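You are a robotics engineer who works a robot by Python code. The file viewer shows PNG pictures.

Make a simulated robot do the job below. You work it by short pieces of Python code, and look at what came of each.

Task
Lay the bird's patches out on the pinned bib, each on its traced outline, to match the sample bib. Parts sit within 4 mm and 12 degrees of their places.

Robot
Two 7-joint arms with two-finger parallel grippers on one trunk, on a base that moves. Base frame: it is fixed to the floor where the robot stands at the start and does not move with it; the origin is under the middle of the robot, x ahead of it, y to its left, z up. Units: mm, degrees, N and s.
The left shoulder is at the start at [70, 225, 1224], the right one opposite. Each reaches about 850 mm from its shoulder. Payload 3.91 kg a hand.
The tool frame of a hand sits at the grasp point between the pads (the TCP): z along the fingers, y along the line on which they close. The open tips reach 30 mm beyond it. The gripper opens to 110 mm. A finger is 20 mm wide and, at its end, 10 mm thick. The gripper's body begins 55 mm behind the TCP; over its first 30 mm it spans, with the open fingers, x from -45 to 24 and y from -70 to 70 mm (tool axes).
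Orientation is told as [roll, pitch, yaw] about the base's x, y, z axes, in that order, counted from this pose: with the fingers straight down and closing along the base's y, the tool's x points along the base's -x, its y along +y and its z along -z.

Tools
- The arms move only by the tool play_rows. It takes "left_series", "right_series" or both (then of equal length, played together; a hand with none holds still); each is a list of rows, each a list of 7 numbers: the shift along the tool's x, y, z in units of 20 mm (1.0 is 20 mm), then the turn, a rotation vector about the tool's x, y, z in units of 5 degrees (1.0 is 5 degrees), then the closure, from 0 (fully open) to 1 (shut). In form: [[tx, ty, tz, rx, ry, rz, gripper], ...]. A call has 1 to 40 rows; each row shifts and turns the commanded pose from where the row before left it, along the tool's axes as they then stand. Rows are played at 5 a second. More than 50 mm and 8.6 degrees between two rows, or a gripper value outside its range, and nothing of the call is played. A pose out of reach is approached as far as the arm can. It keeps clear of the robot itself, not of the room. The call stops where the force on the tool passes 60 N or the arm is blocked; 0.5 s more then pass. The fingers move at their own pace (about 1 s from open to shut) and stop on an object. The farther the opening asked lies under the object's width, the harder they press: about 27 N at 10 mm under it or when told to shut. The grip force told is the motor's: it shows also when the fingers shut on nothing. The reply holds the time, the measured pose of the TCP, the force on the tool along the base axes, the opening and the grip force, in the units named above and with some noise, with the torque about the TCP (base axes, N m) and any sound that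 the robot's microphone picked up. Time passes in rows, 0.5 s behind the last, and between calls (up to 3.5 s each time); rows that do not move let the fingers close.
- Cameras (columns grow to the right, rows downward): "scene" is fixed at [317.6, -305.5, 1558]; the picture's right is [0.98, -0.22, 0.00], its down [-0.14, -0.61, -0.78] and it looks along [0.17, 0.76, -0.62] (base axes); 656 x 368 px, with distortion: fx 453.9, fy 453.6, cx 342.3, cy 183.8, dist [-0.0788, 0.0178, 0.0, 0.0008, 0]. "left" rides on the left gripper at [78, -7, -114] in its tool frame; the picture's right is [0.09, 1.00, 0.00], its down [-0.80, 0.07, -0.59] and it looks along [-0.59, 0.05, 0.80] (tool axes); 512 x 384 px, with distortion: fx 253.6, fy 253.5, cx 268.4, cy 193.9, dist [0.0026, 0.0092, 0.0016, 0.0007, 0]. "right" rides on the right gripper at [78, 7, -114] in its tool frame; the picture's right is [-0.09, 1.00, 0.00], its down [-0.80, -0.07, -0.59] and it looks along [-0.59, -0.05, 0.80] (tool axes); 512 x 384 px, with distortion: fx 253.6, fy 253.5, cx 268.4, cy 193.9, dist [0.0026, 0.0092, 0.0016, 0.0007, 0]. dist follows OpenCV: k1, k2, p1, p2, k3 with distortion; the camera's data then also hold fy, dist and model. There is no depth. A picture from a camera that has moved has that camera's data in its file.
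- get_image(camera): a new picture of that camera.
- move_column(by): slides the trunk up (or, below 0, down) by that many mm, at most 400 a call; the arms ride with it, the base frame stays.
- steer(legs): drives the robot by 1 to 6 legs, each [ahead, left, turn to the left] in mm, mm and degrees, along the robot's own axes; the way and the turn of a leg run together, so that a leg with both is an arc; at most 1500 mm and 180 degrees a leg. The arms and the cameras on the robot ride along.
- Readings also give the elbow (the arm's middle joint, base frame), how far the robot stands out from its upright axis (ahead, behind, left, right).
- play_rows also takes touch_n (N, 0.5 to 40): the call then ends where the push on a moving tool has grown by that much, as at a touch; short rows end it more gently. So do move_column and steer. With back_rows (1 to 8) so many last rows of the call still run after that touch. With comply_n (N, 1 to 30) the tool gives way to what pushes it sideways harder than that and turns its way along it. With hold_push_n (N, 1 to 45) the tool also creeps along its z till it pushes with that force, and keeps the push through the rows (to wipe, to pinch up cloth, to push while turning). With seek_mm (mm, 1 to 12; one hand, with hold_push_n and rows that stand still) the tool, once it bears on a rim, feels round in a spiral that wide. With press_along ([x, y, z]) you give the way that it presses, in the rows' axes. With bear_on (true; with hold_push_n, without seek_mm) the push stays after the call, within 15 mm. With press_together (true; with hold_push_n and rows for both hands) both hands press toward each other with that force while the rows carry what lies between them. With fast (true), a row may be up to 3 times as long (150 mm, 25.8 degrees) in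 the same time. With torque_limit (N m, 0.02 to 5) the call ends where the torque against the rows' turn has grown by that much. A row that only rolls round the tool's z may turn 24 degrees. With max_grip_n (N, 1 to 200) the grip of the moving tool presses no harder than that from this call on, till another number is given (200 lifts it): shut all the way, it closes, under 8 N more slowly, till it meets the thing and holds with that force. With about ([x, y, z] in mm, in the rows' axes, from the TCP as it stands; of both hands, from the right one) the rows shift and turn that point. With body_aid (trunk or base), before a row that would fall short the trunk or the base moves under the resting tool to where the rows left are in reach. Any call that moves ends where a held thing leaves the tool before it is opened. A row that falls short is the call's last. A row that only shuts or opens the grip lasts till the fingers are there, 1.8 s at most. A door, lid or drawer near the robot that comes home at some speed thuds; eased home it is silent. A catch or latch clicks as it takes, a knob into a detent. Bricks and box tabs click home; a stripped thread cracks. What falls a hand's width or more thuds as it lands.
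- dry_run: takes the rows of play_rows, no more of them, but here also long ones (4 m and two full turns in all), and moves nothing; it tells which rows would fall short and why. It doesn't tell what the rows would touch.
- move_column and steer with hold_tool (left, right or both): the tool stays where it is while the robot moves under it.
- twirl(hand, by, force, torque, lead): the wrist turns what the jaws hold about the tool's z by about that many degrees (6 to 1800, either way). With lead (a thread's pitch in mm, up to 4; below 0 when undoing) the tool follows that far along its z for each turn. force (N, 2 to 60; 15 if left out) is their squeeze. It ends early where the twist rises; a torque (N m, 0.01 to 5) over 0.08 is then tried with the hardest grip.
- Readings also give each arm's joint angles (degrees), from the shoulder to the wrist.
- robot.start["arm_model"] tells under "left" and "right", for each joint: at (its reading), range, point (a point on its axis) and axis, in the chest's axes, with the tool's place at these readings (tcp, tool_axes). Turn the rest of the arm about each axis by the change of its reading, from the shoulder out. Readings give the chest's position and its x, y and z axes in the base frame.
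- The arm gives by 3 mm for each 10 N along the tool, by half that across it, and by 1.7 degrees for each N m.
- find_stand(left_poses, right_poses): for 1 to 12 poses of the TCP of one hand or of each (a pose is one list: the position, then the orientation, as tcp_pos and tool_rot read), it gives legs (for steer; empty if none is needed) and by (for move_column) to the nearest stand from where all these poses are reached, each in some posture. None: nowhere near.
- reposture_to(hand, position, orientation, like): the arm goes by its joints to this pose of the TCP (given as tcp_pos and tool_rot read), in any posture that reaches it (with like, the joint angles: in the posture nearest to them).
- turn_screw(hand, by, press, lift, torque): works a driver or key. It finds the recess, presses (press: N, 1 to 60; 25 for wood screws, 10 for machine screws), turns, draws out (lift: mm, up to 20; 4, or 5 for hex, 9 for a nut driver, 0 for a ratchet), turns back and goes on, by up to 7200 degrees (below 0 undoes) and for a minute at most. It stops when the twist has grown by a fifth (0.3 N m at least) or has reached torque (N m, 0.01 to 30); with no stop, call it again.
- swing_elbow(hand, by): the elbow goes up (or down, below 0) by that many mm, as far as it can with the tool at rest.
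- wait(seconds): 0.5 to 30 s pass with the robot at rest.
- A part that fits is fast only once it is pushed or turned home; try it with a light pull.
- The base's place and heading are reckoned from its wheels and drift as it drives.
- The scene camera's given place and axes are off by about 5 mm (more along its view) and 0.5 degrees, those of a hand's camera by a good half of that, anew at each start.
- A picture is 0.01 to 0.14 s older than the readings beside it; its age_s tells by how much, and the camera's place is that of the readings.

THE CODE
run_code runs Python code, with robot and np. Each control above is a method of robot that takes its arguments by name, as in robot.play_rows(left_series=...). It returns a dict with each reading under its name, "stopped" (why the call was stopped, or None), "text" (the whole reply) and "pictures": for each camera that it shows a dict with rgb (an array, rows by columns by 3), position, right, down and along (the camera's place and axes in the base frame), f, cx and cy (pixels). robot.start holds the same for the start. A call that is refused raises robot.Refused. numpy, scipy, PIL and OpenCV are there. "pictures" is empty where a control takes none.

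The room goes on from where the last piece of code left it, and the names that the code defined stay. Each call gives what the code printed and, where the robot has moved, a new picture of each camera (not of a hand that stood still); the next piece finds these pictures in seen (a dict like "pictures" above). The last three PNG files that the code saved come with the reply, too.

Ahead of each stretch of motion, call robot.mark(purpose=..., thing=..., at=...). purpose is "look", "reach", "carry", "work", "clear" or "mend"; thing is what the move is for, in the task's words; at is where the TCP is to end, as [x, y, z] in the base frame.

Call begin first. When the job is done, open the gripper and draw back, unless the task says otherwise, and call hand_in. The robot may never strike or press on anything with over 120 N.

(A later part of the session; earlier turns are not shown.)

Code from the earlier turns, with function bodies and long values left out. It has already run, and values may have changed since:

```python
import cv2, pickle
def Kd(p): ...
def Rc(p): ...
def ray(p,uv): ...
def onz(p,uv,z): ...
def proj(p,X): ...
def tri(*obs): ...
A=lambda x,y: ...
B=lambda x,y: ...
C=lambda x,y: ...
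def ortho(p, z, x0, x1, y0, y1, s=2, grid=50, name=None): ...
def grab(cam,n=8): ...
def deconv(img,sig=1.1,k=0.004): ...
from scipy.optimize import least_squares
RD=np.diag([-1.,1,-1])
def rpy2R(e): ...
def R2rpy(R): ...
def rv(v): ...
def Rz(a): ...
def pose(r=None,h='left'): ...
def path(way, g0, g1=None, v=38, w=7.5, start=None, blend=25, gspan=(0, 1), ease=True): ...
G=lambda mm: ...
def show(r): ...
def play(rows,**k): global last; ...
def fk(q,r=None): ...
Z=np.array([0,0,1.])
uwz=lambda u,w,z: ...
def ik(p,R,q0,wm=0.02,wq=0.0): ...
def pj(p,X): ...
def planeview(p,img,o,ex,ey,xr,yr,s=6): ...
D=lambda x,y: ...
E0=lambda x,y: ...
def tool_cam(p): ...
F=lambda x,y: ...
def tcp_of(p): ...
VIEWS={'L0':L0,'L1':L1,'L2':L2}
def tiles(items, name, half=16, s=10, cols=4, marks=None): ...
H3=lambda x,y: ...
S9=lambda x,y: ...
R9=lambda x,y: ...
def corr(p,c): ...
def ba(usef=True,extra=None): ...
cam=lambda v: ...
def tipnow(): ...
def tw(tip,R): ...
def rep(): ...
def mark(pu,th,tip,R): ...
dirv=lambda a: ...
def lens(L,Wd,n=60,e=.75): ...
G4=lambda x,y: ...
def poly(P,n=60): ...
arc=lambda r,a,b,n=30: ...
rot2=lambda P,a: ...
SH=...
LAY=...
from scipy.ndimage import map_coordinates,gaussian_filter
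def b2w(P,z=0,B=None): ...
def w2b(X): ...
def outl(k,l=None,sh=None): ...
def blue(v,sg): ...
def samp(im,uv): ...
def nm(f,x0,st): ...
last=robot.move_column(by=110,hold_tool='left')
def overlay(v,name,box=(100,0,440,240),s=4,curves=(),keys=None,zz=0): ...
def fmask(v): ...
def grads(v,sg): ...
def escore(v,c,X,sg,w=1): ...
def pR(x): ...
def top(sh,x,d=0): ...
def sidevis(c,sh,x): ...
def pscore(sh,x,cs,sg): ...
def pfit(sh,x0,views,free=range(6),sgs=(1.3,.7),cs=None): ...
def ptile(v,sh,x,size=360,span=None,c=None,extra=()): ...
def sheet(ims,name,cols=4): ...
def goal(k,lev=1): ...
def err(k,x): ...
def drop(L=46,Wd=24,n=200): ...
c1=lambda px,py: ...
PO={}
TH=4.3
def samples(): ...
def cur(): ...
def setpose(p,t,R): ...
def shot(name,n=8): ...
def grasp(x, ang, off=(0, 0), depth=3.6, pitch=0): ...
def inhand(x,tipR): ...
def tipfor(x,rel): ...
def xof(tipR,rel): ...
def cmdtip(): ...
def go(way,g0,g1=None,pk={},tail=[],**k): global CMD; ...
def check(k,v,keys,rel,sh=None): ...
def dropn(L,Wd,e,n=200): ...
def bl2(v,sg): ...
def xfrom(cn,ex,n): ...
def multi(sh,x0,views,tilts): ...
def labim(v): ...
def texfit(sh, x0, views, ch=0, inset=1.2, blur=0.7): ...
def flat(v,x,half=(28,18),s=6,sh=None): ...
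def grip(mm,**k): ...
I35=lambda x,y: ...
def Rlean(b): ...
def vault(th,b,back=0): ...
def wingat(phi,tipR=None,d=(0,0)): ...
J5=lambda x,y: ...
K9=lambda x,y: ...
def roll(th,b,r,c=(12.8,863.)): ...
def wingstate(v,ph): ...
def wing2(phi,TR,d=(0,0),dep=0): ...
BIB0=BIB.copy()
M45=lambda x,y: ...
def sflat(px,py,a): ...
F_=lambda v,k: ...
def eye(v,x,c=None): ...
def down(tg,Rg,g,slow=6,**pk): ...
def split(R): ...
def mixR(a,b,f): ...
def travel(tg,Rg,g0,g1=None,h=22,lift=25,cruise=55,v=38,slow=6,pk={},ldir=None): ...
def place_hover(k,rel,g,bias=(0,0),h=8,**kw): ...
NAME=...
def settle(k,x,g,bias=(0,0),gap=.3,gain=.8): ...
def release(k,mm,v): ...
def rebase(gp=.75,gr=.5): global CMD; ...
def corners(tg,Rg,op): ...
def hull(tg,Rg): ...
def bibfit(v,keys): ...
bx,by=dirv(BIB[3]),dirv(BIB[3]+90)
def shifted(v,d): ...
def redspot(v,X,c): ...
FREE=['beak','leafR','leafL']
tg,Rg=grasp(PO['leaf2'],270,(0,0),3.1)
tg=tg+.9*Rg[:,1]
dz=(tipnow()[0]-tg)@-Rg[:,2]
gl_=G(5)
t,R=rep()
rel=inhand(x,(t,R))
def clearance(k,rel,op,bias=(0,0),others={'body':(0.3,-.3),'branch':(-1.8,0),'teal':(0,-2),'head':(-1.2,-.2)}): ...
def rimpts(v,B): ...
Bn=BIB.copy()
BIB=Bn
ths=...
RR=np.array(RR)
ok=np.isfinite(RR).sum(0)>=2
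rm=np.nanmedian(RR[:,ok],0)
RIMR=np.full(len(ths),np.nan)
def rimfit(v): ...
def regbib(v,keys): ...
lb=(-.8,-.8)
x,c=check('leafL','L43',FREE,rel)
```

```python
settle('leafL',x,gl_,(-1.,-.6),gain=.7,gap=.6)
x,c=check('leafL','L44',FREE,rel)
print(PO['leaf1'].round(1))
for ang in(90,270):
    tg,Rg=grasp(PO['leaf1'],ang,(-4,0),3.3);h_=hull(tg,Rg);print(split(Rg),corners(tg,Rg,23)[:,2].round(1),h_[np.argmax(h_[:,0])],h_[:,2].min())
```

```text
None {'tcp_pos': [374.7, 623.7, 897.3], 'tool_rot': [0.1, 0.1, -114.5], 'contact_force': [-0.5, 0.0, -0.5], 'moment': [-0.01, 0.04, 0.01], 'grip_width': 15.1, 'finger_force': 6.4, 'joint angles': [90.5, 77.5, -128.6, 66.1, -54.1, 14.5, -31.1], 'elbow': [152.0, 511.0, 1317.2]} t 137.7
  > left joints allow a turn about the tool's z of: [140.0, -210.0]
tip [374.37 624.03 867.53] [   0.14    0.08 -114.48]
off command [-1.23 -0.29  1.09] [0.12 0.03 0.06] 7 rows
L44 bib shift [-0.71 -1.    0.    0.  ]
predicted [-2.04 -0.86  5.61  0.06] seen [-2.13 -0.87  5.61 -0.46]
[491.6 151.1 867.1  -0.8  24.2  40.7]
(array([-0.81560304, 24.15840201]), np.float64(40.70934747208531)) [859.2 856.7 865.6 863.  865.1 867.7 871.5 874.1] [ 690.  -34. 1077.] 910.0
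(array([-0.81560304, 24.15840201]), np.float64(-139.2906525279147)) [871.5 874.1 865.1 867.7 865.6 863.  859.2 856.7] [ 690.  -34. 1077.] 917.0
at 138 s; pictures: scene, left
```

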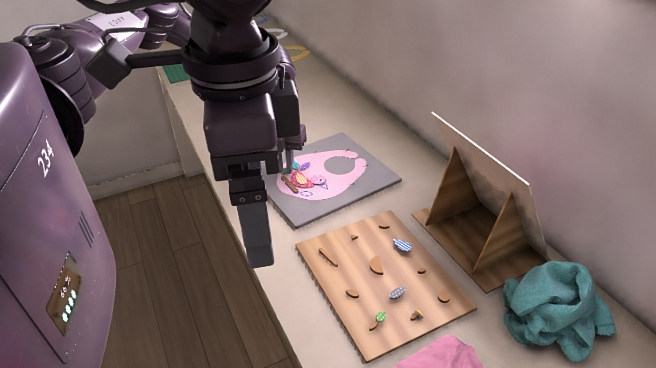

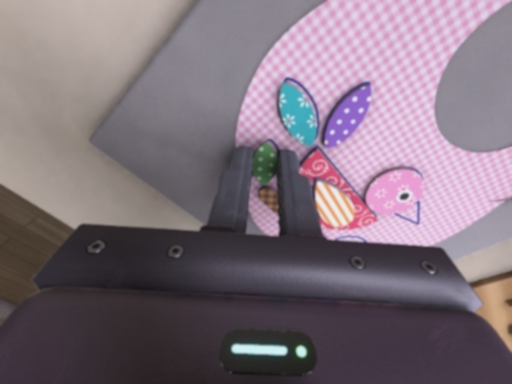

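```python
t,R=cmdtip();go([(t+1.0*bx+.1*by-.8*Z,R)],gl_,v=1.5)
x,c=check('leafL','L45',FREE,rel)
im0,e=release('leafL',19.5,'L46');print('body',err('body',pfit(SH['body'],goal('body'),['L46'],free=[0,1,5],cs={'L46':regbib('L46',[])[0]})))
assert np.hypot(*e[:2])<2.8
xl=PO['leaf1'];Q=pR(xl)@rv([-6,0,0]);print('roll',np.degrees(np.arcsin(pR(xl)[2,1])),np.degrees(np.arcsin(Q[2,1])))
def leafgrasp(xl):
    return grasp(xof((xl[:3],pR(xl)@rv([-6,0,0])),(np.zeros(3),np.eye(3))),270,(-5,0),3.5)
tg,Rg=leafgrasp(xl);print(corners(tg,Rg,24)[:,2].round(1),clearance('leafR',inhand(xl,(tg,Rg)),19))
rebase(.4);mark('reach',NAME['leafR'],tg,Rg)
travel(tg,Rg,G(19.5),G(25),h=20,cruise=62)
shot('L47');x=pfit(SH['leaf'],xl,['L47'],free=[0,1,5]);print(x.round(1),xl.round(1))
sheet([im0,ptile('L47',SH['leaf'],x,500,span=45)],'a.png',2)
overlay('L47','b.png',(0,0,512,245),3,curves=[top(SH['leaf'],x)],keys=[]);
```

```text
None {'tcp_pos': [375.7, 623.4, 895.1], 'tool_rot': [0.1, 0.1, -114.5], 'contact_force': [0.3, 0.0, 0.4], 'moment': [-0.02, 0.0, -0.01], 'grip_width': 15.1, 'finger_force': 6.9, 'joint angles': [90.3, 77.3, -128.6, 66.0, -53.9, 14.5, -31.0], 'elbow': [152.3, 513.4, 1317.6]} t 138.4
  > left joints allow a turn about the tool's z of: [140.0, -210.0]
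tip [376.24 623.48 866.02] [   0.05    0.07 -114.42]
off command [0.18 0.05 0.39] [0.15 0.12 0.12] 3 rows
L45 bib shift [ 0.47 -0.17  0.    0.  ]
predicted [-0.5  -0.73  4.11  0.12] seen [-0.63 -0.62  4.11  0.18]
None {'tcp_pos': [375.6, 623.7, 894.6], 'tool_rot': [0.1, 0.0, -114.5], 'contact_force': [-0.4, -0.3, -1.0], 'mean force': [-0.13, 0.06, -0.23], 'moment': [0.02, 0.01, 0.01], 'grip_width': 19.1, 'finger_force': 0.1, 'joint angles': [90.2, 77.2, -128.6, 65.8, -53.9, 14.8, -31.0], 'elbow': [152.4, 516.0, 1316.6]} t 139.1
  > left joints allow a turn about the tool's z of: [140.0, -210.0]
L46 bib shift [-0.52 -0.92  0.    0.  ]
released leafL [-1.84  0.15  4.3  -0.53]
L46 bib shift [-0.52 -0.92  0.    0.  ]
body [-0.77  0.49  4.3   0.08]
roll 14.859314359785591 9.188226821922528
[870.5 872.1 864.1 865.7 866.7 865.1 860.3 858.7] {'body': -1.4, 'branch': 7.3, 'teal': 74.4, 'head': 18.5}
None {'tcp_pos': [504.0, 154.0, 911.7], 'tool_rot': [-9.8, -18.2, -136.6], 'contact_force': [-0.5, 0.7, 0.2], 'moment': [-0.02, -0.03, -0.02], 'grip_width': 25.3, 'finger_force': 0.0, 'joint angles': [85.3, 17.5, -119.2, 59.9, -71.9, 28.4, -5.6], 'elbow': [359.2, 298.8, 1295.7]} t 144.2
  > left joints allow a turn about the tool's z of: [180.0, -180.0]
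tip [493.46 151.74 884.51] [  -9.83  -18.23 -136.57]
off command [-0.36  2.38  0.4 ] [ 0.35 -0.2   0.1 ] 20 rows
[492.  151.6 867.1  -0.8  24.2  42.5] [491.6 151.1 867.1  -0.8  24.2  40.7]
at 144 s; pictures: scene, left, a.png, b.png
```

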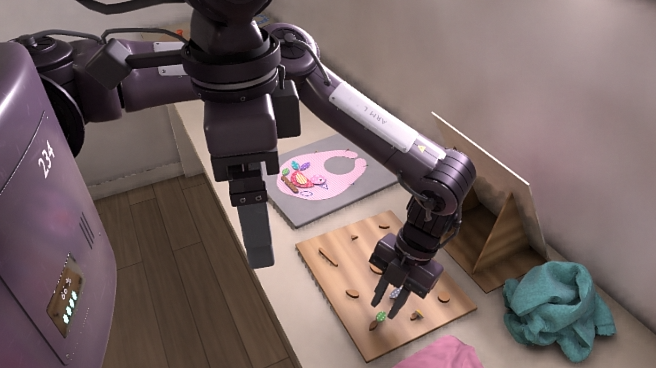

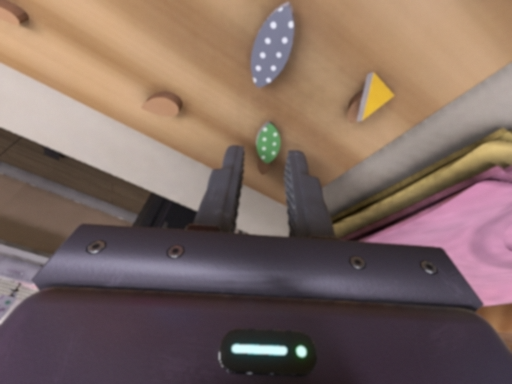

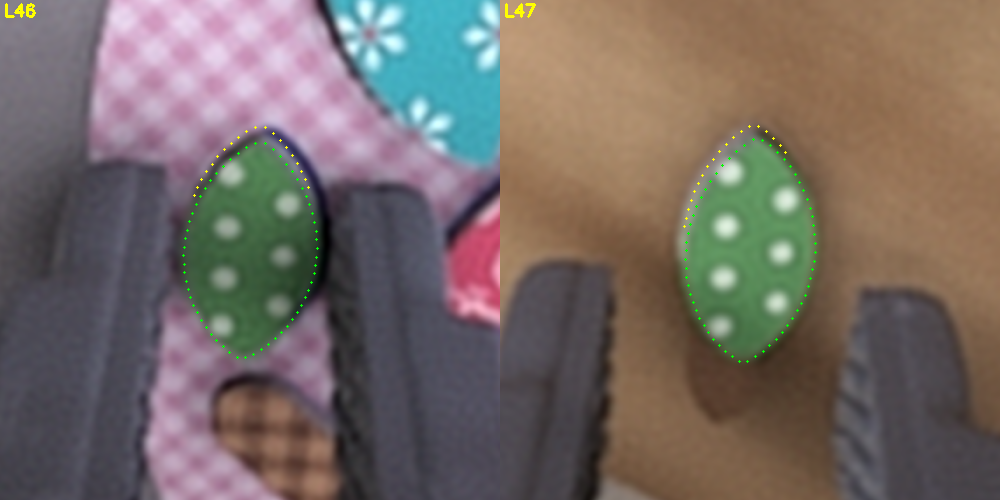

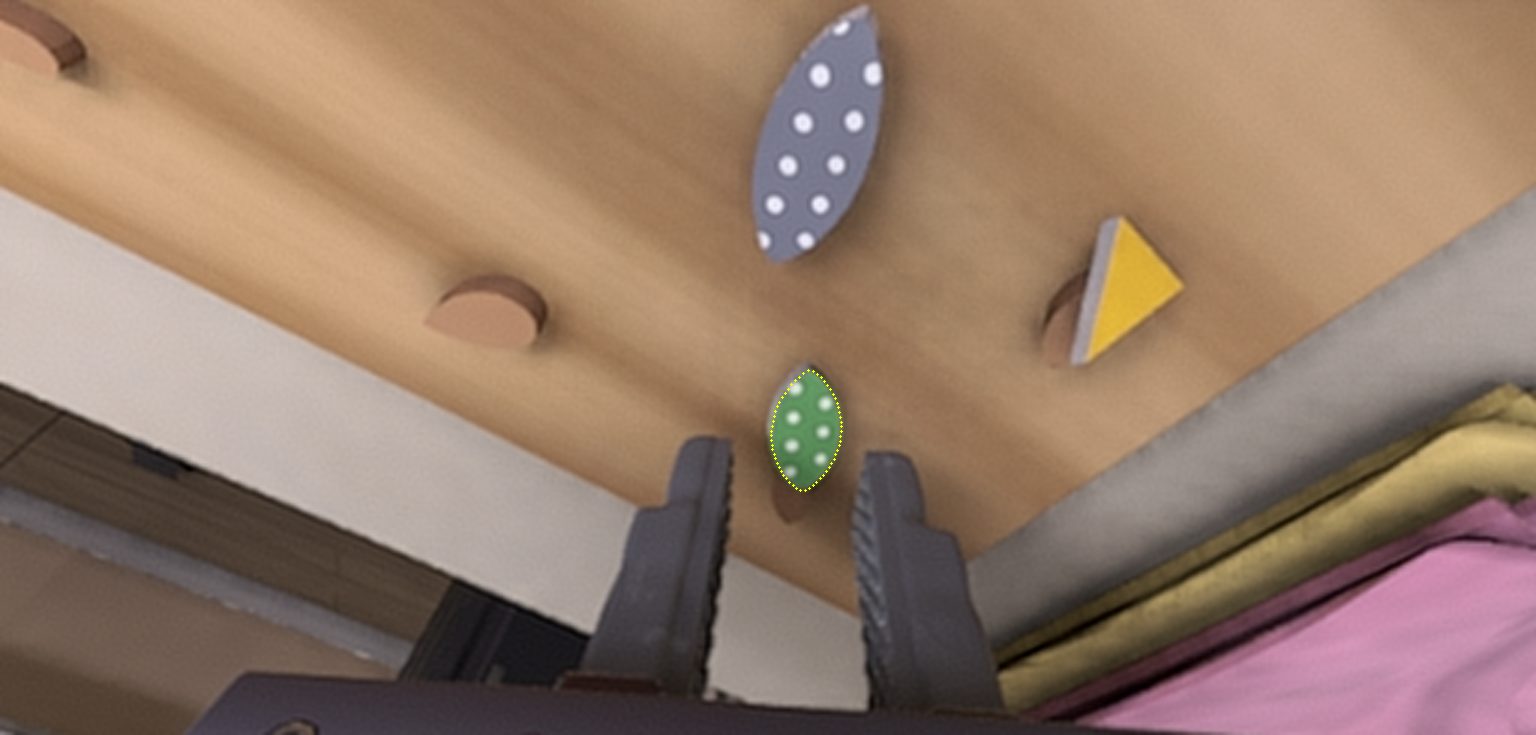

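```python
rebase(.75);xl=xl.copy();xl[[0,1,5]]=[491.9,151.5,42];tg,Rg=leafgrasp(xl)
down(tg,Rg,G(25),touch_n=2.);print('target',tg.round(1))
dz=(tipnow()[0]-tg)@-Rg[:,2];print(dz)
if dz<1.0:
    grip(5,max_grip_n=7)
    shot('L48');x=pfit(SH['leaf'],xl,['L48'],free=[0,1,5]);t,R=rep();rel=inhand(x,(t,R));print(x.round(1),rel[0].round(1),pfit(SH['leaf'],x,['L48']).round(1))
    sheet([ptile('L48',SH['leaf'],x,500)],'a.png',1)
```

```text
stopped in row 7 (left hand): the force on the tool changed by as much as was asked; the commanded pose now lies on the row's line, as far along as the tool got {'tcp_pos': [499.2, 149.3, 892.6], 'tool_rot': [-9.8, -18.5, -135.7], 'contact_force': [-0.4, 0.1, 1.8], 'moment': [-0.03, 0.02, -0.01], 'grip_width': 25.2, 'finger_force': 0.1, 'joint angles': [82.9, 16.8, -119.1, 58.5, -70.3, 27.5, -4.6], 'elbow': [360.7, 296.7, 1285.2]} t 146.4
  > left joints allow a turn about the tool's z of: [190.0, -180.0]
  > stopped in row 7 (left hand): the force on the tool changed by as much as was asked; the commanded pose now lies on the row's line, as far along as the tool got
tip [488.12 145.94 865.42] [  -9.84  -18.47 -135.64]
off command [ 0.8  -1.9   0.03] [-0.33 -0.04 -0.16] 7 rows
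target [487.3 147.8 865.4]
0.13136410266847426
None {'tcp_pos': [499.4, 149.1, 892.9], 'tool_rot': [-10.2, -18.2, -135.6], 'contact_force': [-0.2, 0.0, 0.3], 'mean force': [-0.31, -0.26, 0.3], 'moment': [-0.01, 0.0, 0.01], 'grip_width': 15.4, 'finger_force': 6.3, 'joint angles': [83.0, 16.5, -119.2, 58.5, -70.6, 27.5, -4.5], 'elbow': [358.3, 290.8, 1282.0]} t 147.5
  > left joints allow a turn about the tool's z of: [190.0, -180.0]
tip [488.23 146.01 865.79] [ -10.18  -18.2  -135.61]
[493.9 150.4 867.1  -0.8  24.2  44.5] [ 6.3  0.2 -3.5] [492.8 149.6 865.6  -0.8  22.4  45.1]
at 148 s; pictures: scene, left, a.png
```

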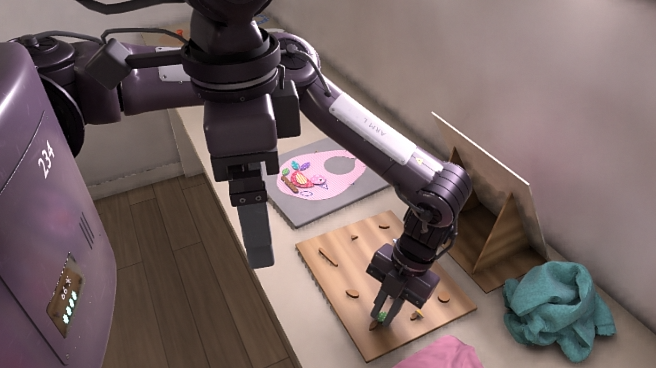

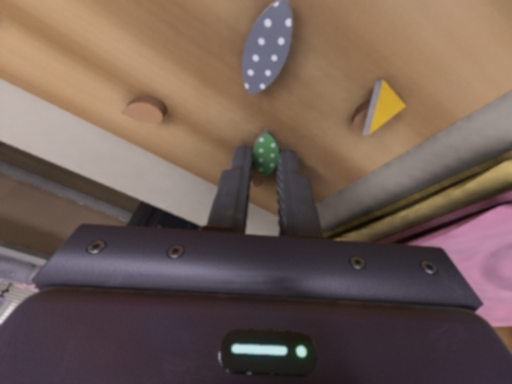

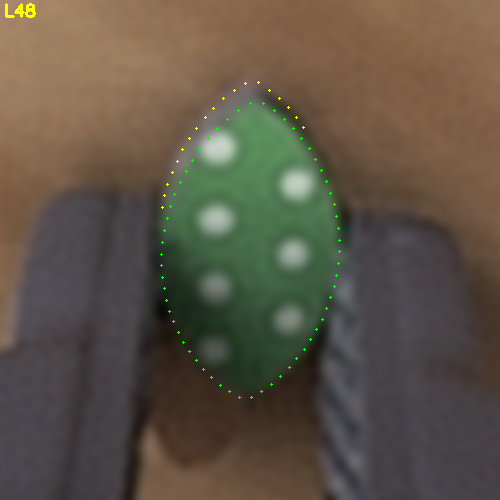

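```python
t,R=tipnow();x0=np.r_[493.2,149.9,866.2,split(R)[0],45];x=pfit(SH['leaf'],x0,['L48'],free=[0,1,5]);rel=inhand(x,(t,R));print(rel[0].round(1))
rebase(.6);rb=(.9,-.9);place_hover('leafR',rel,gl_,rb,h=10)
FREE=['beak']
x,c=check('leafR','L49',FREE,rel)
for k in('body','head','branch'):print(k,err(k,pfit(SH[LAY[k][0]],goal(k),['L49'],free=[0,1],cs={'L49':c})))
print(clearance('leafR',rel,15,rb),clearance('leafR',rel,19,rb))
overlay('L49','a.png',(110,40,410,240),4.5,curves=[top(SH['leaf'],xof(tipnow(),rel))],keys=FREE+['leafR']);
```

```text
[ 5.9  0.3 -2.4]
None {'tcp_pos': [408.5, 529.2, 904.4], 'tool_rot': [0.0, 0.0, 153.7], 'contact_force': [-0.2, 0.4, 0.0], 'moment': [0.03, -0.04, -0.01], 'grip_width': 15.3, 'finger_force': 5.3, 'joint angles': [92.2, 75.4, -124.9, 80.4, -57.6, 5.6, -109.8], 'elbow': [161.9, 509.4, 1318.6]} t 151.8
  > left joints allow a turn about the tool's z of: [60.0, -280.0]
tip [407.91 530.48 874.87] [ -0.02  -0.09 153.73]
off command [-0.5   0.31 -1.19] [ 0.05  0.07 -0.15] 17 rows
L49 bib shift [-0.53  0.79  0.    0.  ]
predicted [ 1.37 -1.05 13.1  -0.15] seen [ 1.65 -0.88 13.1  -2.92]
body [1.32 0.18 4.3  0.  ]
head [-0.09  0.02  4.3   0.  ]
branch [-0.62  0.4   4.3   0.  ]
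{'body': 0.3, 'branch': 6.3, 'teal': 75.9, 'head': 21.1} {'body': -1.7, 'branch': 7.3, 'teal': 74.2, 'head': 19.2}
at 152 s; pictures: scene, left, a.png
```

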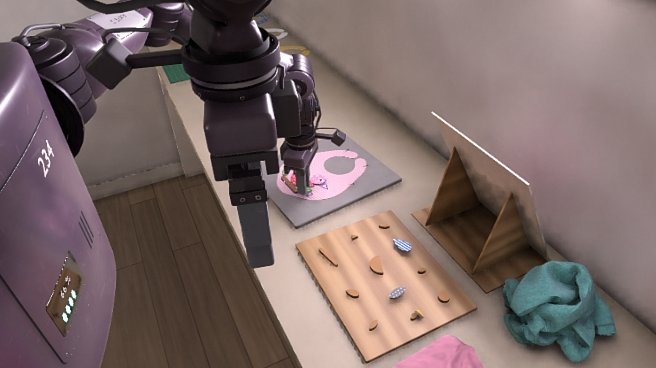

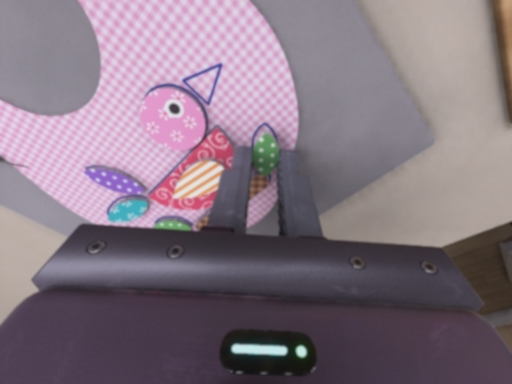

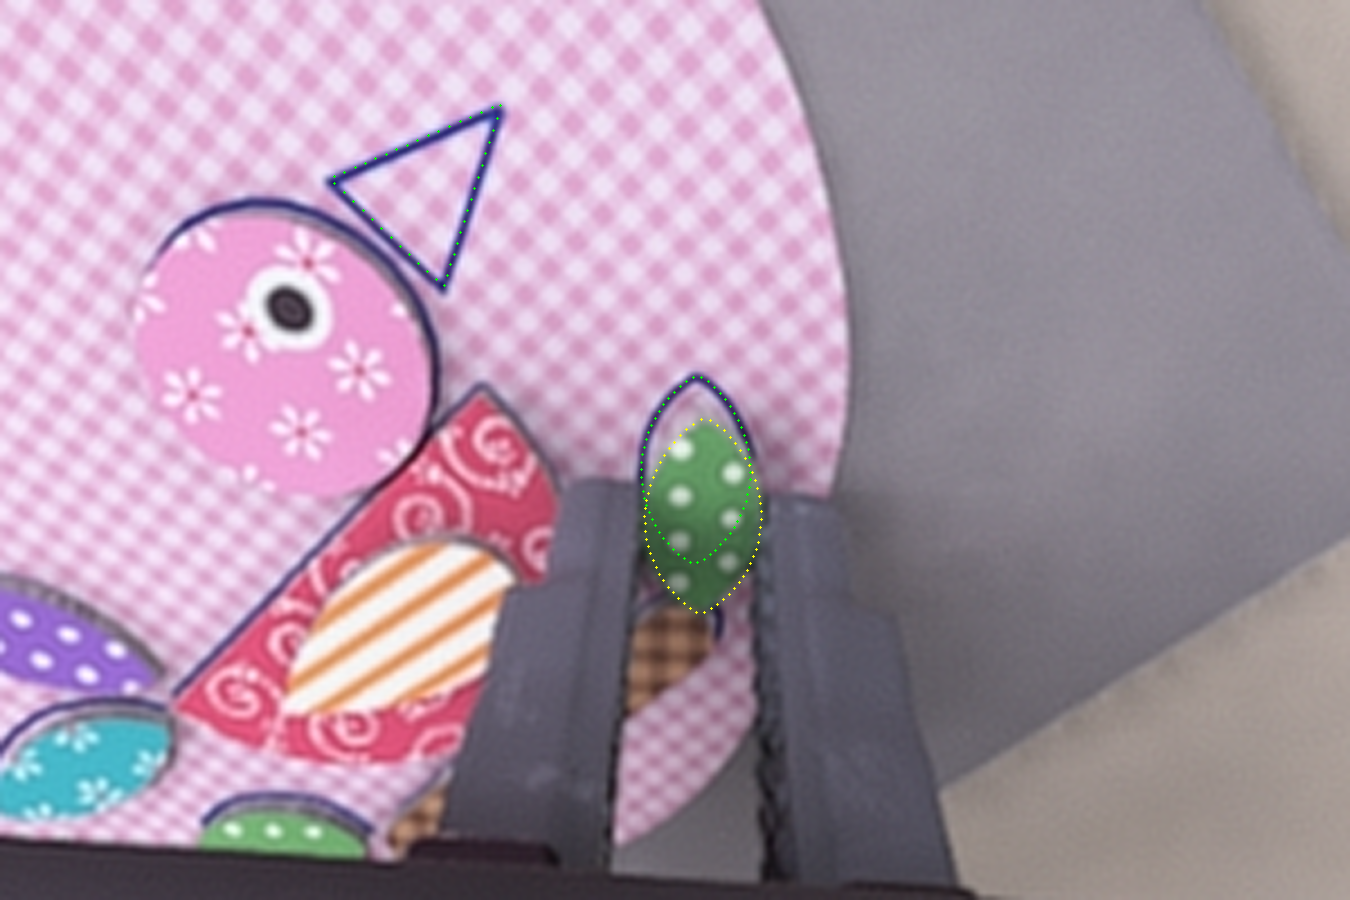

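```python
e=err('leafR',x);t,R=cmdtip();Rn=Rz(5)@R;cen=t+R@rel[0];tn=cen-Rn@rel[0]-.3*bx;dz=e[2]-TH-.9
go([(tn-3*Z,Rn),(tn-dz*Z,Rn)],gl_,v=2.2,w=3,blend=1,pk=dict(touch_n=2.))
x,c=check('leafR','L50',FREE,rel)
# beak pose from the close views, corner by corner
def corner_fit(v,uvs):
    lab=labim(v)[0];b=gaussian_filter(lab[...,2],.5);gy,gx=np.gradient(b);g=np.hypot(gx,gy)
    f=lambda y:-samp(g,poly(y.reshape(3,2),90)).sum();return nm(f,np.ravel(uvs),[.5]*6).reshape(3,2)
BK={'L47':corner_fit('L47',[H3(1123,215),H3(1186,286),H3(1085,365)]),'L41':corner_fit('L41',[H3(948,195),H3(878,138),H3(981,103)])}
print(BK)
import itertools
for pm_ in itertools.permutations(range(3)):
    r_=[tri((cam('L47'),BK['L47'][i]),(cam('L41'),BK['L41'][j])) for i,j in enumerate(pm_)];X=np.array([a for a,b in r_])
    if max(b[0] for a,b in r_)<2.5:print(pm_,r_,[np.linalg.norm(X[i]-X[i-1]).round(1) for i in range(3)])
```

```text
None {'tcp_pos': [409.1, 528.2, 897.0], 'tool_rot': [0.3, -0.1, 159.1], 'contact_force': [-0.6, -0.2, -0.4], 'moment': [0.02, 0.02, 0.01], 'grip_width': 15.3, 'finger_force': 6.7, 'joint angles': [90.2, 74.7, -124.2, 79.6, -56.5, 6.0, -104.3], 'elbow': [166.1, 510.2, 1317.0]} t 153.4
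  > left joints allow a turn about the tool's z of: [70.0, -280.0]
tip [407.8  528.38 867.27] [  0.27  -0.12 159.14]
off command [-0.27 -1.6  -0.89] [-0.21  0.21  0.26] 6 rows
L50 bib shift [0.12 0.47 0.   0.  ]
predicted [ 2.36 -1.99  5.5   5.26] seen [ 2.26 -1.84  5.5   4.84]
{'L47': array([[373.47771643,  72.5171776 ],
       [394.54623162,  95.10028859],
       [361.39191663, 120.17072068]]), 'L41': array([[315.50000682,  64.51318904],
       [292.00935275,  44.31096096],
       [325.13857402,  35.1100587 ]])}
(0, 1, 2) [(array([565.7, 151.9, 861.6]), [0.1, 0.1]), (array([568. , 134.3, 861.7]), [0.4, 0.4]), (array([553.5, 141.6, 878.7]), [0.0, 0.0])] [np.float64(23.4), np.float64(17.7), np.float64(23.5)]
at 153 s; pictures: scene, left
```

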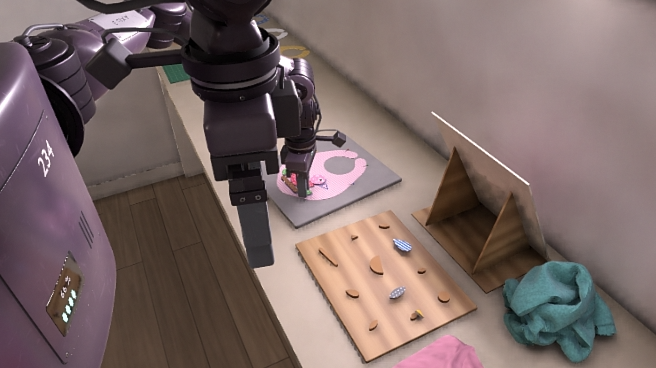

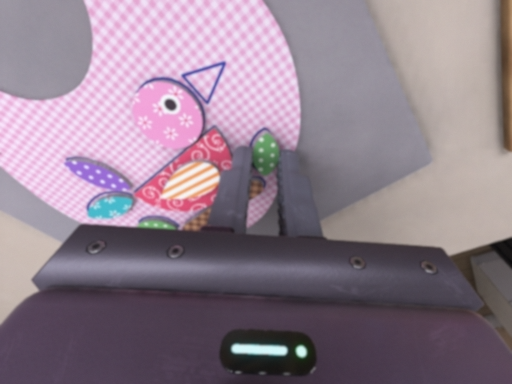

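```python
t,R=cmdtip();go([(t-1.1*bx+1.0*by-.4*Z,Rz(-1.5)@R)],gl_,v=1.5)
x,c=check('leafR','L51',FREE,rel)
print((bibfit('L51',['beak'])-BIB).round(2))
im1=ptile('L51',SH['leaf'],x,600,span=100,c=c,extra=[b2w(outl(k)) for k in('beak','leafR','head','body')])
bk=np.array([tri((cam('L47'),BK['L47'][i]),(cam('L41'),BK['L41'][i]))[0] for i in range(3)])
PO['beak']=xfrom(bk.mean(0),bk[2]-bk.mean(0),np.cross(bk[1]-bk[0],bk[2]-bk[0]));print(PO['beak'].round(1))
def beakgrasp(xk,lean=18,s=-.3,zc=858.3):
    bm=top(np.array([[-7.33,0]]),xk)[0];ey=pR(xk)[:,1];az=np.degrees(np.arctan2(ey[1],ey[0]))-90;d=dirv(az)
    R=rv(np.cross(Z,-d)*lean)@Rz(az)@RD;cn=np.r_[(bm+s*d)[:2],zc];return cn-9.6*R[:,0],R
tg,Rg=beakgrasp(PO['beak']);h_=hull(tg,Rg);print(split(Rg),h_[np.argsort(-h_[:,0])[:6]])
ims=[im1]
for v in('L41','L42','L47','L48','L36'):
    o_=np.array([555,143,866.]);im=planeview(cam(v),VIEWS[v]['dc'],o_,np.array([0,-1.,0]),np.array([1.,0,0]),(-30,30),(-30,30),10).copy();im=np.clip(im*1.3,0,255).astype('u1')
    for s_ in(-1,1):
        P=np.array([tg+Rg@[a,s_*b,0] for a,b in((-10,8.5),(10,8.5),(10,23),(-10,23))]);cv2.polylines(im,[np.c_[(30-(P[:,1]-143))*10,(30-(P[:,0]-555))*10].astype('i4')],True,(0,255,0),1)
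    ims.append(im)
sheet([cv2.resize(i,(480,480)) for i in ims],'a.png',3)
```

```text
None {'tcp_pos': [408.7, 528.7, 896.2], 'tool_rot': [0.0, 0.2, 157.3], 'contact_force': [0.1, 0.5, -0.1], 'moment': [-0.01, -0.02, -0.01], 'grip_width': 15.3, 'finger_force': 6.2, 'joint angles': [90.3, 74.8, -124.3, 79.4, -56.2, 6.0, -106.4], 'elbow': [164.6, 512.4, 1320.3]} t 154.4
  > left joints allow a turn about the tool's z of: [70.0, -280.0]
tip [408.75 529.88 867.21] [  0.07   0.17 157.29]
off command [ 0.17 -1.5  -0.55] [-0.13 -0.13 -0.09] 3 rows
L51 bib shift [ 0.11 -0.46  0.    0.  ]
predicted [ 0.59 -0.35  5.47  3.41] seen [ 0.52 -0.31  5.47  2.22]
[-0.02 -0.89 -0.05 -0.02]
[ 562.4  142.6  867.3   -6.9   51.3 -173.1]
(array([-2.25788526, 17.85782613]), np.float64(-172.79394553783436)) [[ 736.   -4.  994.]
 [ 731.  -44.  994.]
 [ 724.   -2.  956.]
 [ 723.   33. 1100.]
 [ 719.  -42.  956.]
 [ 707.  -86. 1100.]]
at 154 s; pictures: scene, a.png
```

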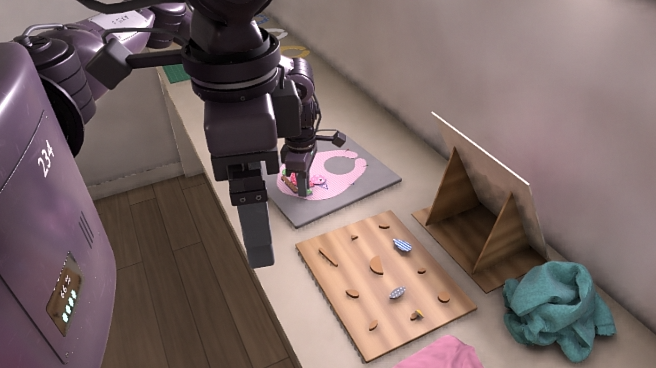

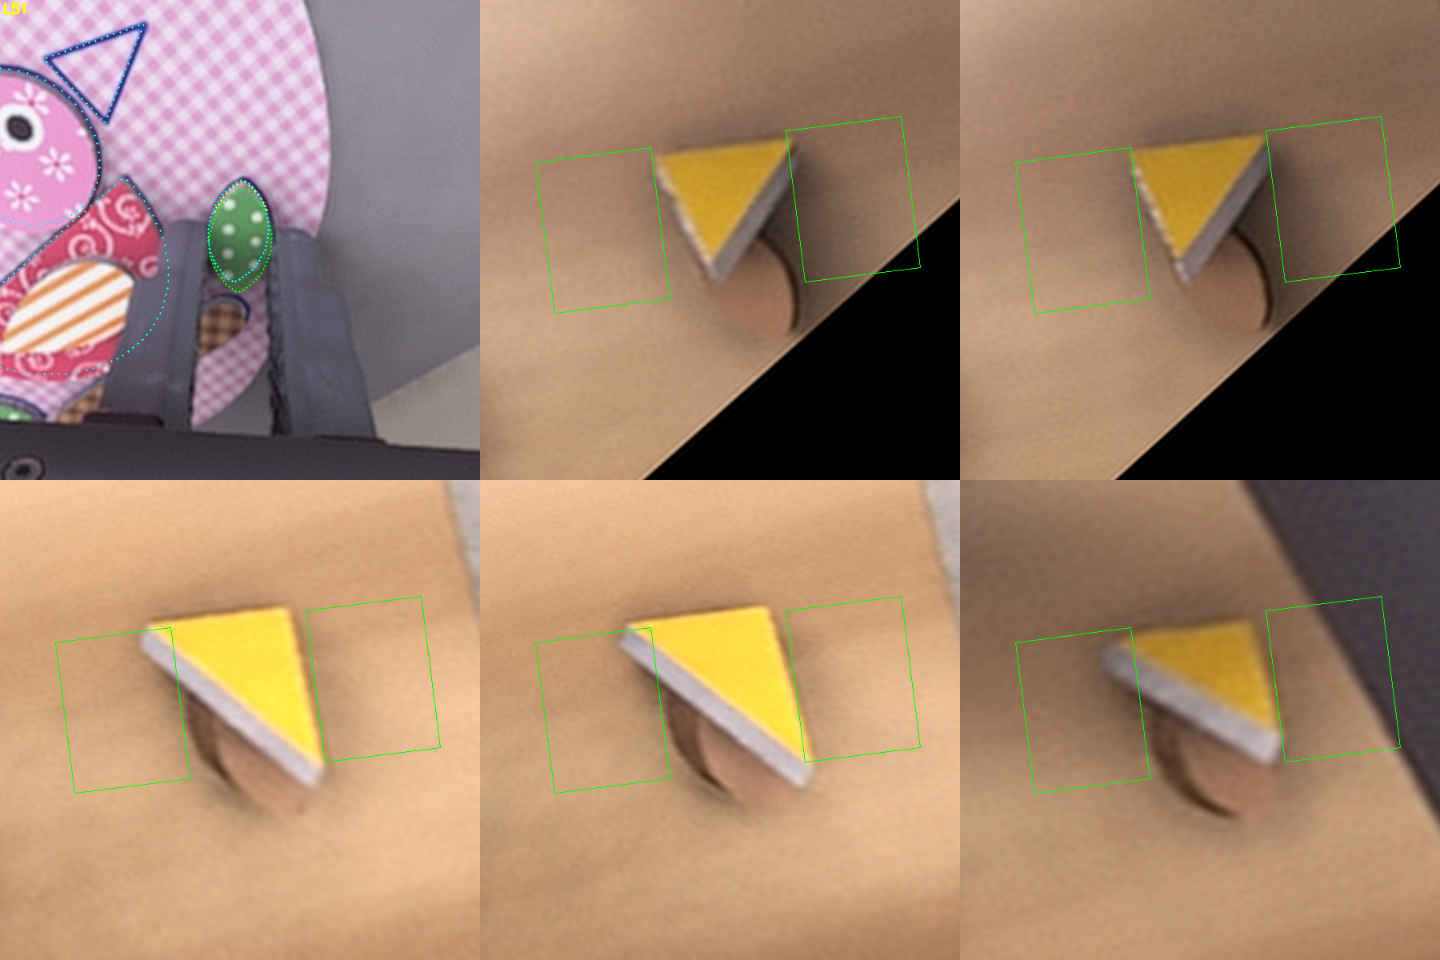

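```python
im0,e=release('leafR',18.8,'L52');c=regbib('L52',[])[0]
for k in('body','head'):print(k,err(k,pfit(SH[LAY[k][0]],goal(k),['L52'],free=[0,1],cs={'L52':c})))
assert np.hypot(*e[:2])<2.8 and last['left_grip_width']>17.5
rebase(.4);mark('reach',NAME['beak'],tg,Rg)
t,R=cmdtip();hv=tg+24*Z+3*dirv(7)
go([(t+25*Z,R),(t*.85+hv*.15+50*Z,mixR(R,Rg,.15)),(hv+30*Z+.1*(t-hv)*[1,1,0],mixR(R,Rg,.85)),(hv+6*Z,Rg)],G(18.8),G(29),gspan=(.25,.75),tail=[((hv,Rg),2.)])
shot('L53');c=cam('L53');uv=corner_fit('L53',pj(c,bk));BK['L53']=uv
b2=onz(c,uv[:2],861.5);print(b2.round(1),bk.round(1))
print([tri(*[(cam(v),BK[v][i]) for v in BK]) for i in range(3)])
sheet([im0,ptile('L53',SH['beak'],PO['beak'],500,span=45)],'a.png',2)
```

```text
None {'tcp_pos': [408.6, 529.0, 895.9], 'tool_rot': [0.2, 0.0, 157.2], 'contact_force': [-0.8, 0.2, -0.2], 'mean force': [-0.01, -0.2, -0.31], 'moment': [0.0, 0.0, -0.02], 'grip_width': 18.3, 'finger_force': 0.0, 'joint angles': [90.3, 74.8, -124.3, 79.2, -56.2, 6.1, -106.5], 'elbow': [161.8, 509.8, 1317.7]} t 155.0
  > left joints allow a turn about the tool's z of: [70.0, -280.0]
L52 bib shift [ 0.03 -0.46  0.    0.  ]
released leafR [0.67 0.38 4.3  2.24]
L52 bib shift [ 0.03 -0.46  0.    0.  ]
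body [-0.93  1.35  4.3   0.  ]
head [-0.38  0.03  4.3   0.  ]
None {'tcp_pos': [572.3, 141.7, 913.2], 'tool_rot': [-0.2, -18.0, -172.5], 'contact_force': [0.1, -0.6, 0.1], 'moment': [0.02, 0.03, -0.01], 'grip_width': 28.6, 'finger_force': 0.0, 'joint angles': [83.1, -3.5, -141.8, 28.7, -68.6, 52.2, -45.1], 'elbow': [363.1, 195.5, 1278.2]} t 159.6
  > left joints allow a turn about the tool's z of: [130.0, -220.0]
tip [563.09 141.47 885.49] [  -0.22  -18.02 -172.52]
off command [ 1.96 -0.89  0.22] [0.2  0.04 0.2 ] 18 rows
[[567.  151.7 861.5]
 [569.2 133.3 861.5]] [[565.7 151.9 861.6]
 [568.  134.3 861.7]
 [553.5 141.6 878.7]]
[(array([565.8, 151.7, 860.7]), [0.3, 0.4, 0.4]), (array([568.1, 133.8, 860.7]), [0.2, 0.9, 0.7]), (array([553.5, 141. , 876.9]), [0.8, 0.9, 1.0])]
at 160 s; pictures: scene, left, a.png
```

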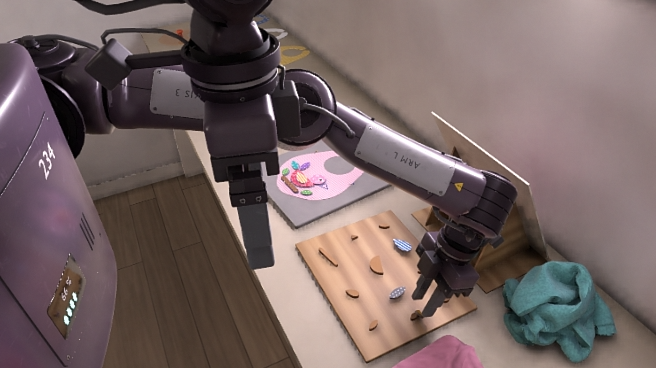

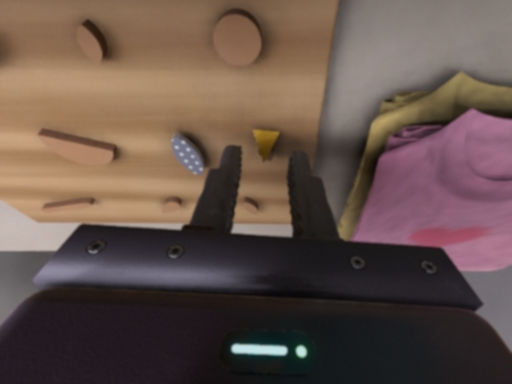

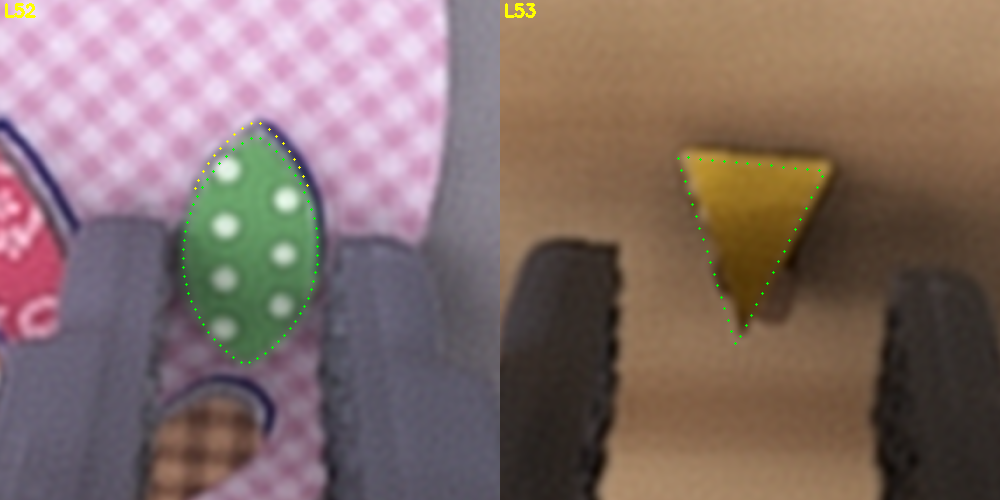

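```python
bk=np.array([tri(*[(cam(v),BK[v][i]) for v in BK])[0] for i in range(3)]);bk[:,1]-=.3
PO['beak']=xfrom(bk.mean(0),bk[2]-bk.mean(0),np.cross(bk[1]-bk[0],bk[2]-bk[0]));print(PO['beak'].round(1))
rebase(.5);tg,Rg=beakgrasp(PO['beak'],18,-.8,858.2)
go([(tg+7*Z,Rg)],G(29),v=8,tail=[((tg,Rg),1.8)],pk=dict(touch_n=2.));print('target',tg.round(1))
shot('L54');c=cam('L54');uv=corner_fit('L54',pj(c,bk));b2=onz(c,uv[:2],860.8);t,R=tipnow();print('base corners in the fingertip frame',((b2-t)@R).round(1),'low corner z',(t+9.6*R[:,0])[2].round(1))
sheet([ptile('L54',SH['beak'],PO['beak'],700,span=45)],'a.png',1)
```

```text
[ 562.5  141.9  866.1   -6.4   49.7 -172.6]
stopped in row 9 (left hand): the force on the tool changed by as much as was asked; the commanded pose now lies on the row's line, as far along as the tool got {'tcp_pos': [568.1, 142.9, 890.1], 'tool_rot': [-0.3, -18.0, -172.5], 'contact_force': [-1.0, -1.0, 0.3], 'moment': [0.02, 0.0, 0.01], 'grip_width': 28.6, 'finger_force': 0.0, 'joint angles': [80.0, -4.3, -143.2, 26.7, -65.7, 52.3, -43.6], 'elbow': [362.3, 192.8, 1262.4]} t 162.3
  > left joints allow a turn about the tool's z of: [130.0, -220.0]
  > stopped in row 9 (left hand): the force on the tool changed by as much as was asked; the commanded pose now lies on the row's line, as far along as the tool got
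tip [558.11 142.27 862.45] [  -0.28  -18.02 -172.55]
off command [-0.76  0.87  1.28] [0.26 0.06 0.  ] 9 rows
target [558.9 141.4 861.2]
base corners in the fingertip frame [[ 8.5 -9.3 -1. ]
 [ 8.6  9.8 -1.1]] low corner z 859.5
at 162 s; pictures: scene, left, a.png
```

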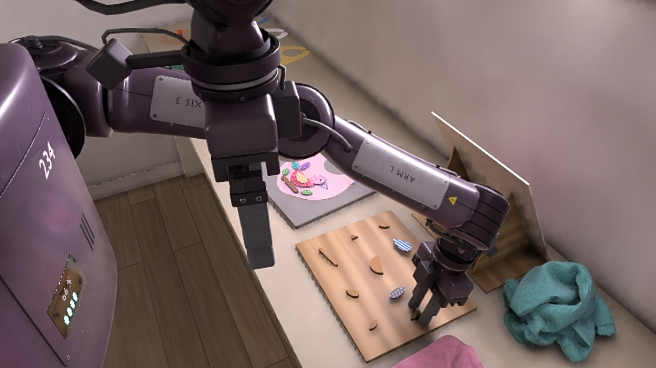

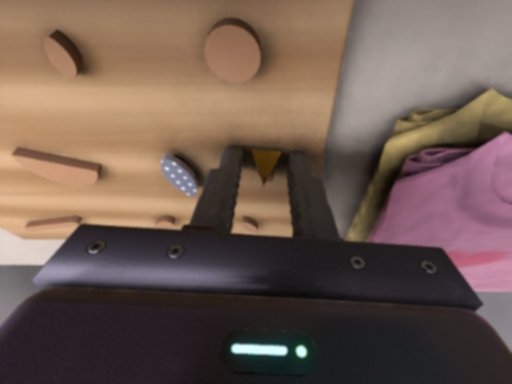

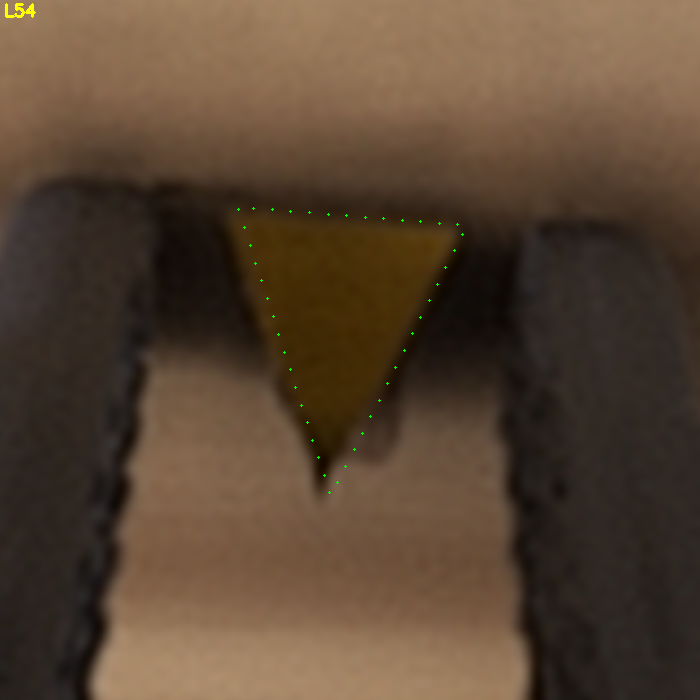

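```python
CMD=cur();t,R=cmdtip();d=1.1*dirv(7.4);gk=G(6)
play([[*[float(a) for a in R.T@d/20],0,0,0,G(29)],[0,0,0,0,0,0,gk]],max_grip_n=6);CMD=tw(t+d,R)
shot('L55',12);c=cam('L55');uv=corner_fit('L55',pj(c,bk));t,R=rep()
def beakpose(c,uv,x0,wz=1.):
    P=np.array([[-7.33,-9],[-7.33,9],[14.67,0]])
    f=lambda x:np.r_[(pj(c,top(P,x))-uv).ravel()/.5,(top(P,x)[:2,2]-top(P,x0)[:2,2])*wz/.7,(x[3:5]-x0[3:5])/4]
    return least_squares(f,x0).x
x=beakpose(c,uv,PO['beak']);rel=inhand(x,(t,R));print(x.round(1),rel[0].round(1),((top(np.array([[-7.33,-9],[-7.33,9],[14.67,0]]),x)-t)@R).round(1))
VIEWS['L55']['dc']=np.clip(VIEWS['L55']['dc']*1.6,0,255).astype('u1')
sheet([ptile('L55',SH['beak'],x,700,span=45)],'a.png',1)
```

```text
None {'tcp_pos': [569.3, 143.0, 889.8], 'tool_rot': [0.1, -18.1, -172.6], 'contact_force': [0.3, -0.2, 1.3], 'moment': [0.04, 0.02, -0.02], 'grip_width': 17.0, 'finger_force': 7.5, 'joint angles': [79.8, -4.5, -144.0, 26.0, -65.2, 53.3, -43.5], 'elbow': [358.8, 192.5, 1258.8]} t 163.6
  > left joints allow a turn about the tool's z of: [130.0, -220.0]
tip [559.51 141.84 861.88] [   0.06  -18.05 -172.65]
[ 560.6  141.6  864.1   -6.1   31.6 -169.6] [ 0.3  0.4 -2.4] [[  7.   -8.9  -0.4]
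 [  7.9   9.1  -0.8]
 [-13.9   1.1  -6. ]]
at 164 s; pictures: scene, left, a.png
```

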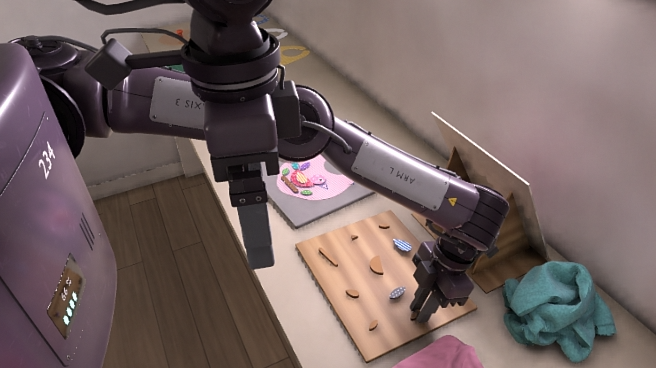

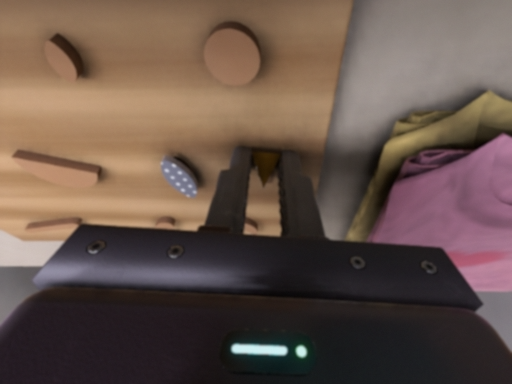

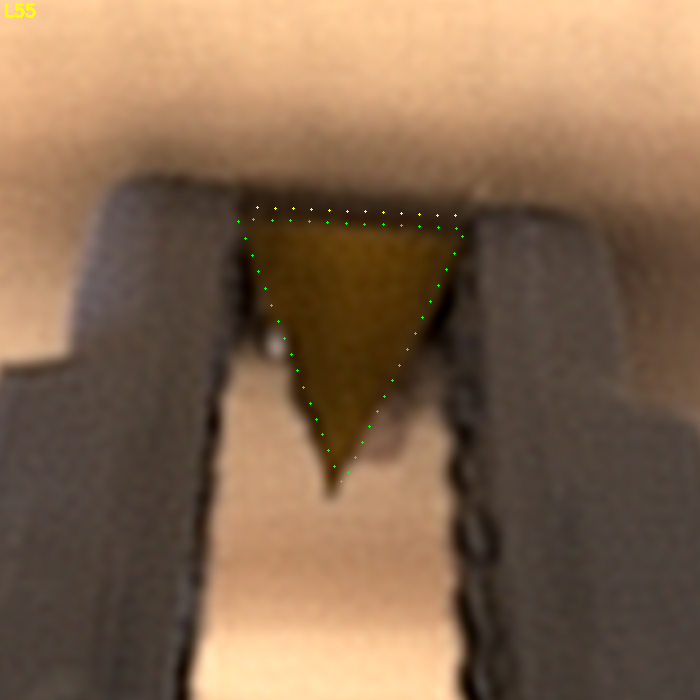

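```python
a32=np.radians(32);ex=np.array([-np.cos(a32),0,-np.sin(a32)]);ey=np.array([0,1.,0]);relk=(np.array([7.9,.1,-1.5])+7.33*ex,np.c_[ex,ey,np.cross(ex,ey)])
heel=np.array([7.9,.1,-1.5])-TH*np.cross(ex,ey);print(heel.round(1))
Rp=rv(np.cross(Z,bx)*5)@Rz(BIB[3])@RD;tp=b2w([45.8,21.3],.2)[0]-Rp@heel
mark('carry',NAME['beak'],tp,Rp);travel(tp,Rp,gk,h=10,lift=28,v=32)
shot('L56');c,B_=regbib('L56',[]);t,R=tipnow();xp=xof((t,R),relk)
print('heel',w2b(t+R@heel-(B_-BIB)[:3]).round(1),((t+R@heel)[2]-BIB[2]).round(1))
for k in('body','head','leafR'):print(k,err(k,pfit(SH[LAY[k][0]],goal(k),['L56'],free=[0,1] if k=='head' else [0,1,5],cs={'L56':c})))
overlay('L56','a.png',(110,0,410,240),4.5,curves=[top(SH['beak'],xp)],keys=['beak','head']);
```

```text
[5.6 0.1 2.1]
None {'tcp_pos': [464.0, 542.9, 902.3], 'tool_rot': [-0.3, 4.8, -68.2], 'contact_force': [-1.1, 0.3, -0.3], 'moment': [0.02, 0.02, 0.01], 'grip_width': 17.0, 'finger_force': 7.1, 'joint angles': [82.9, 63.6, -114.4, 64.1, -62.7, 5.7, 25.4], 'elbow': [218.6, 486.4, 1304.1]} t 168.6
  > left joints allow a turn about the tool's z of: [210.0, -150.0]
tip [462.8  544.06 872.84] [ -0.31   4.73 -68.13]
off command [ 0.72 -1.68 -3.17] [-0.36  0.18  0.19] 20 rows
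L56 bib shift [ 0.77 -1.4   0.    0.  ]
heel [[46.9 21.1]] 7.0
body [-2.18  1.32  4.3   0.08]
head [-1.21  0.05  4.3   0.  ]
leafR [-0.59  0.32  4.3   1.79]
at 169 s; pictures: scene, left, a.png
```

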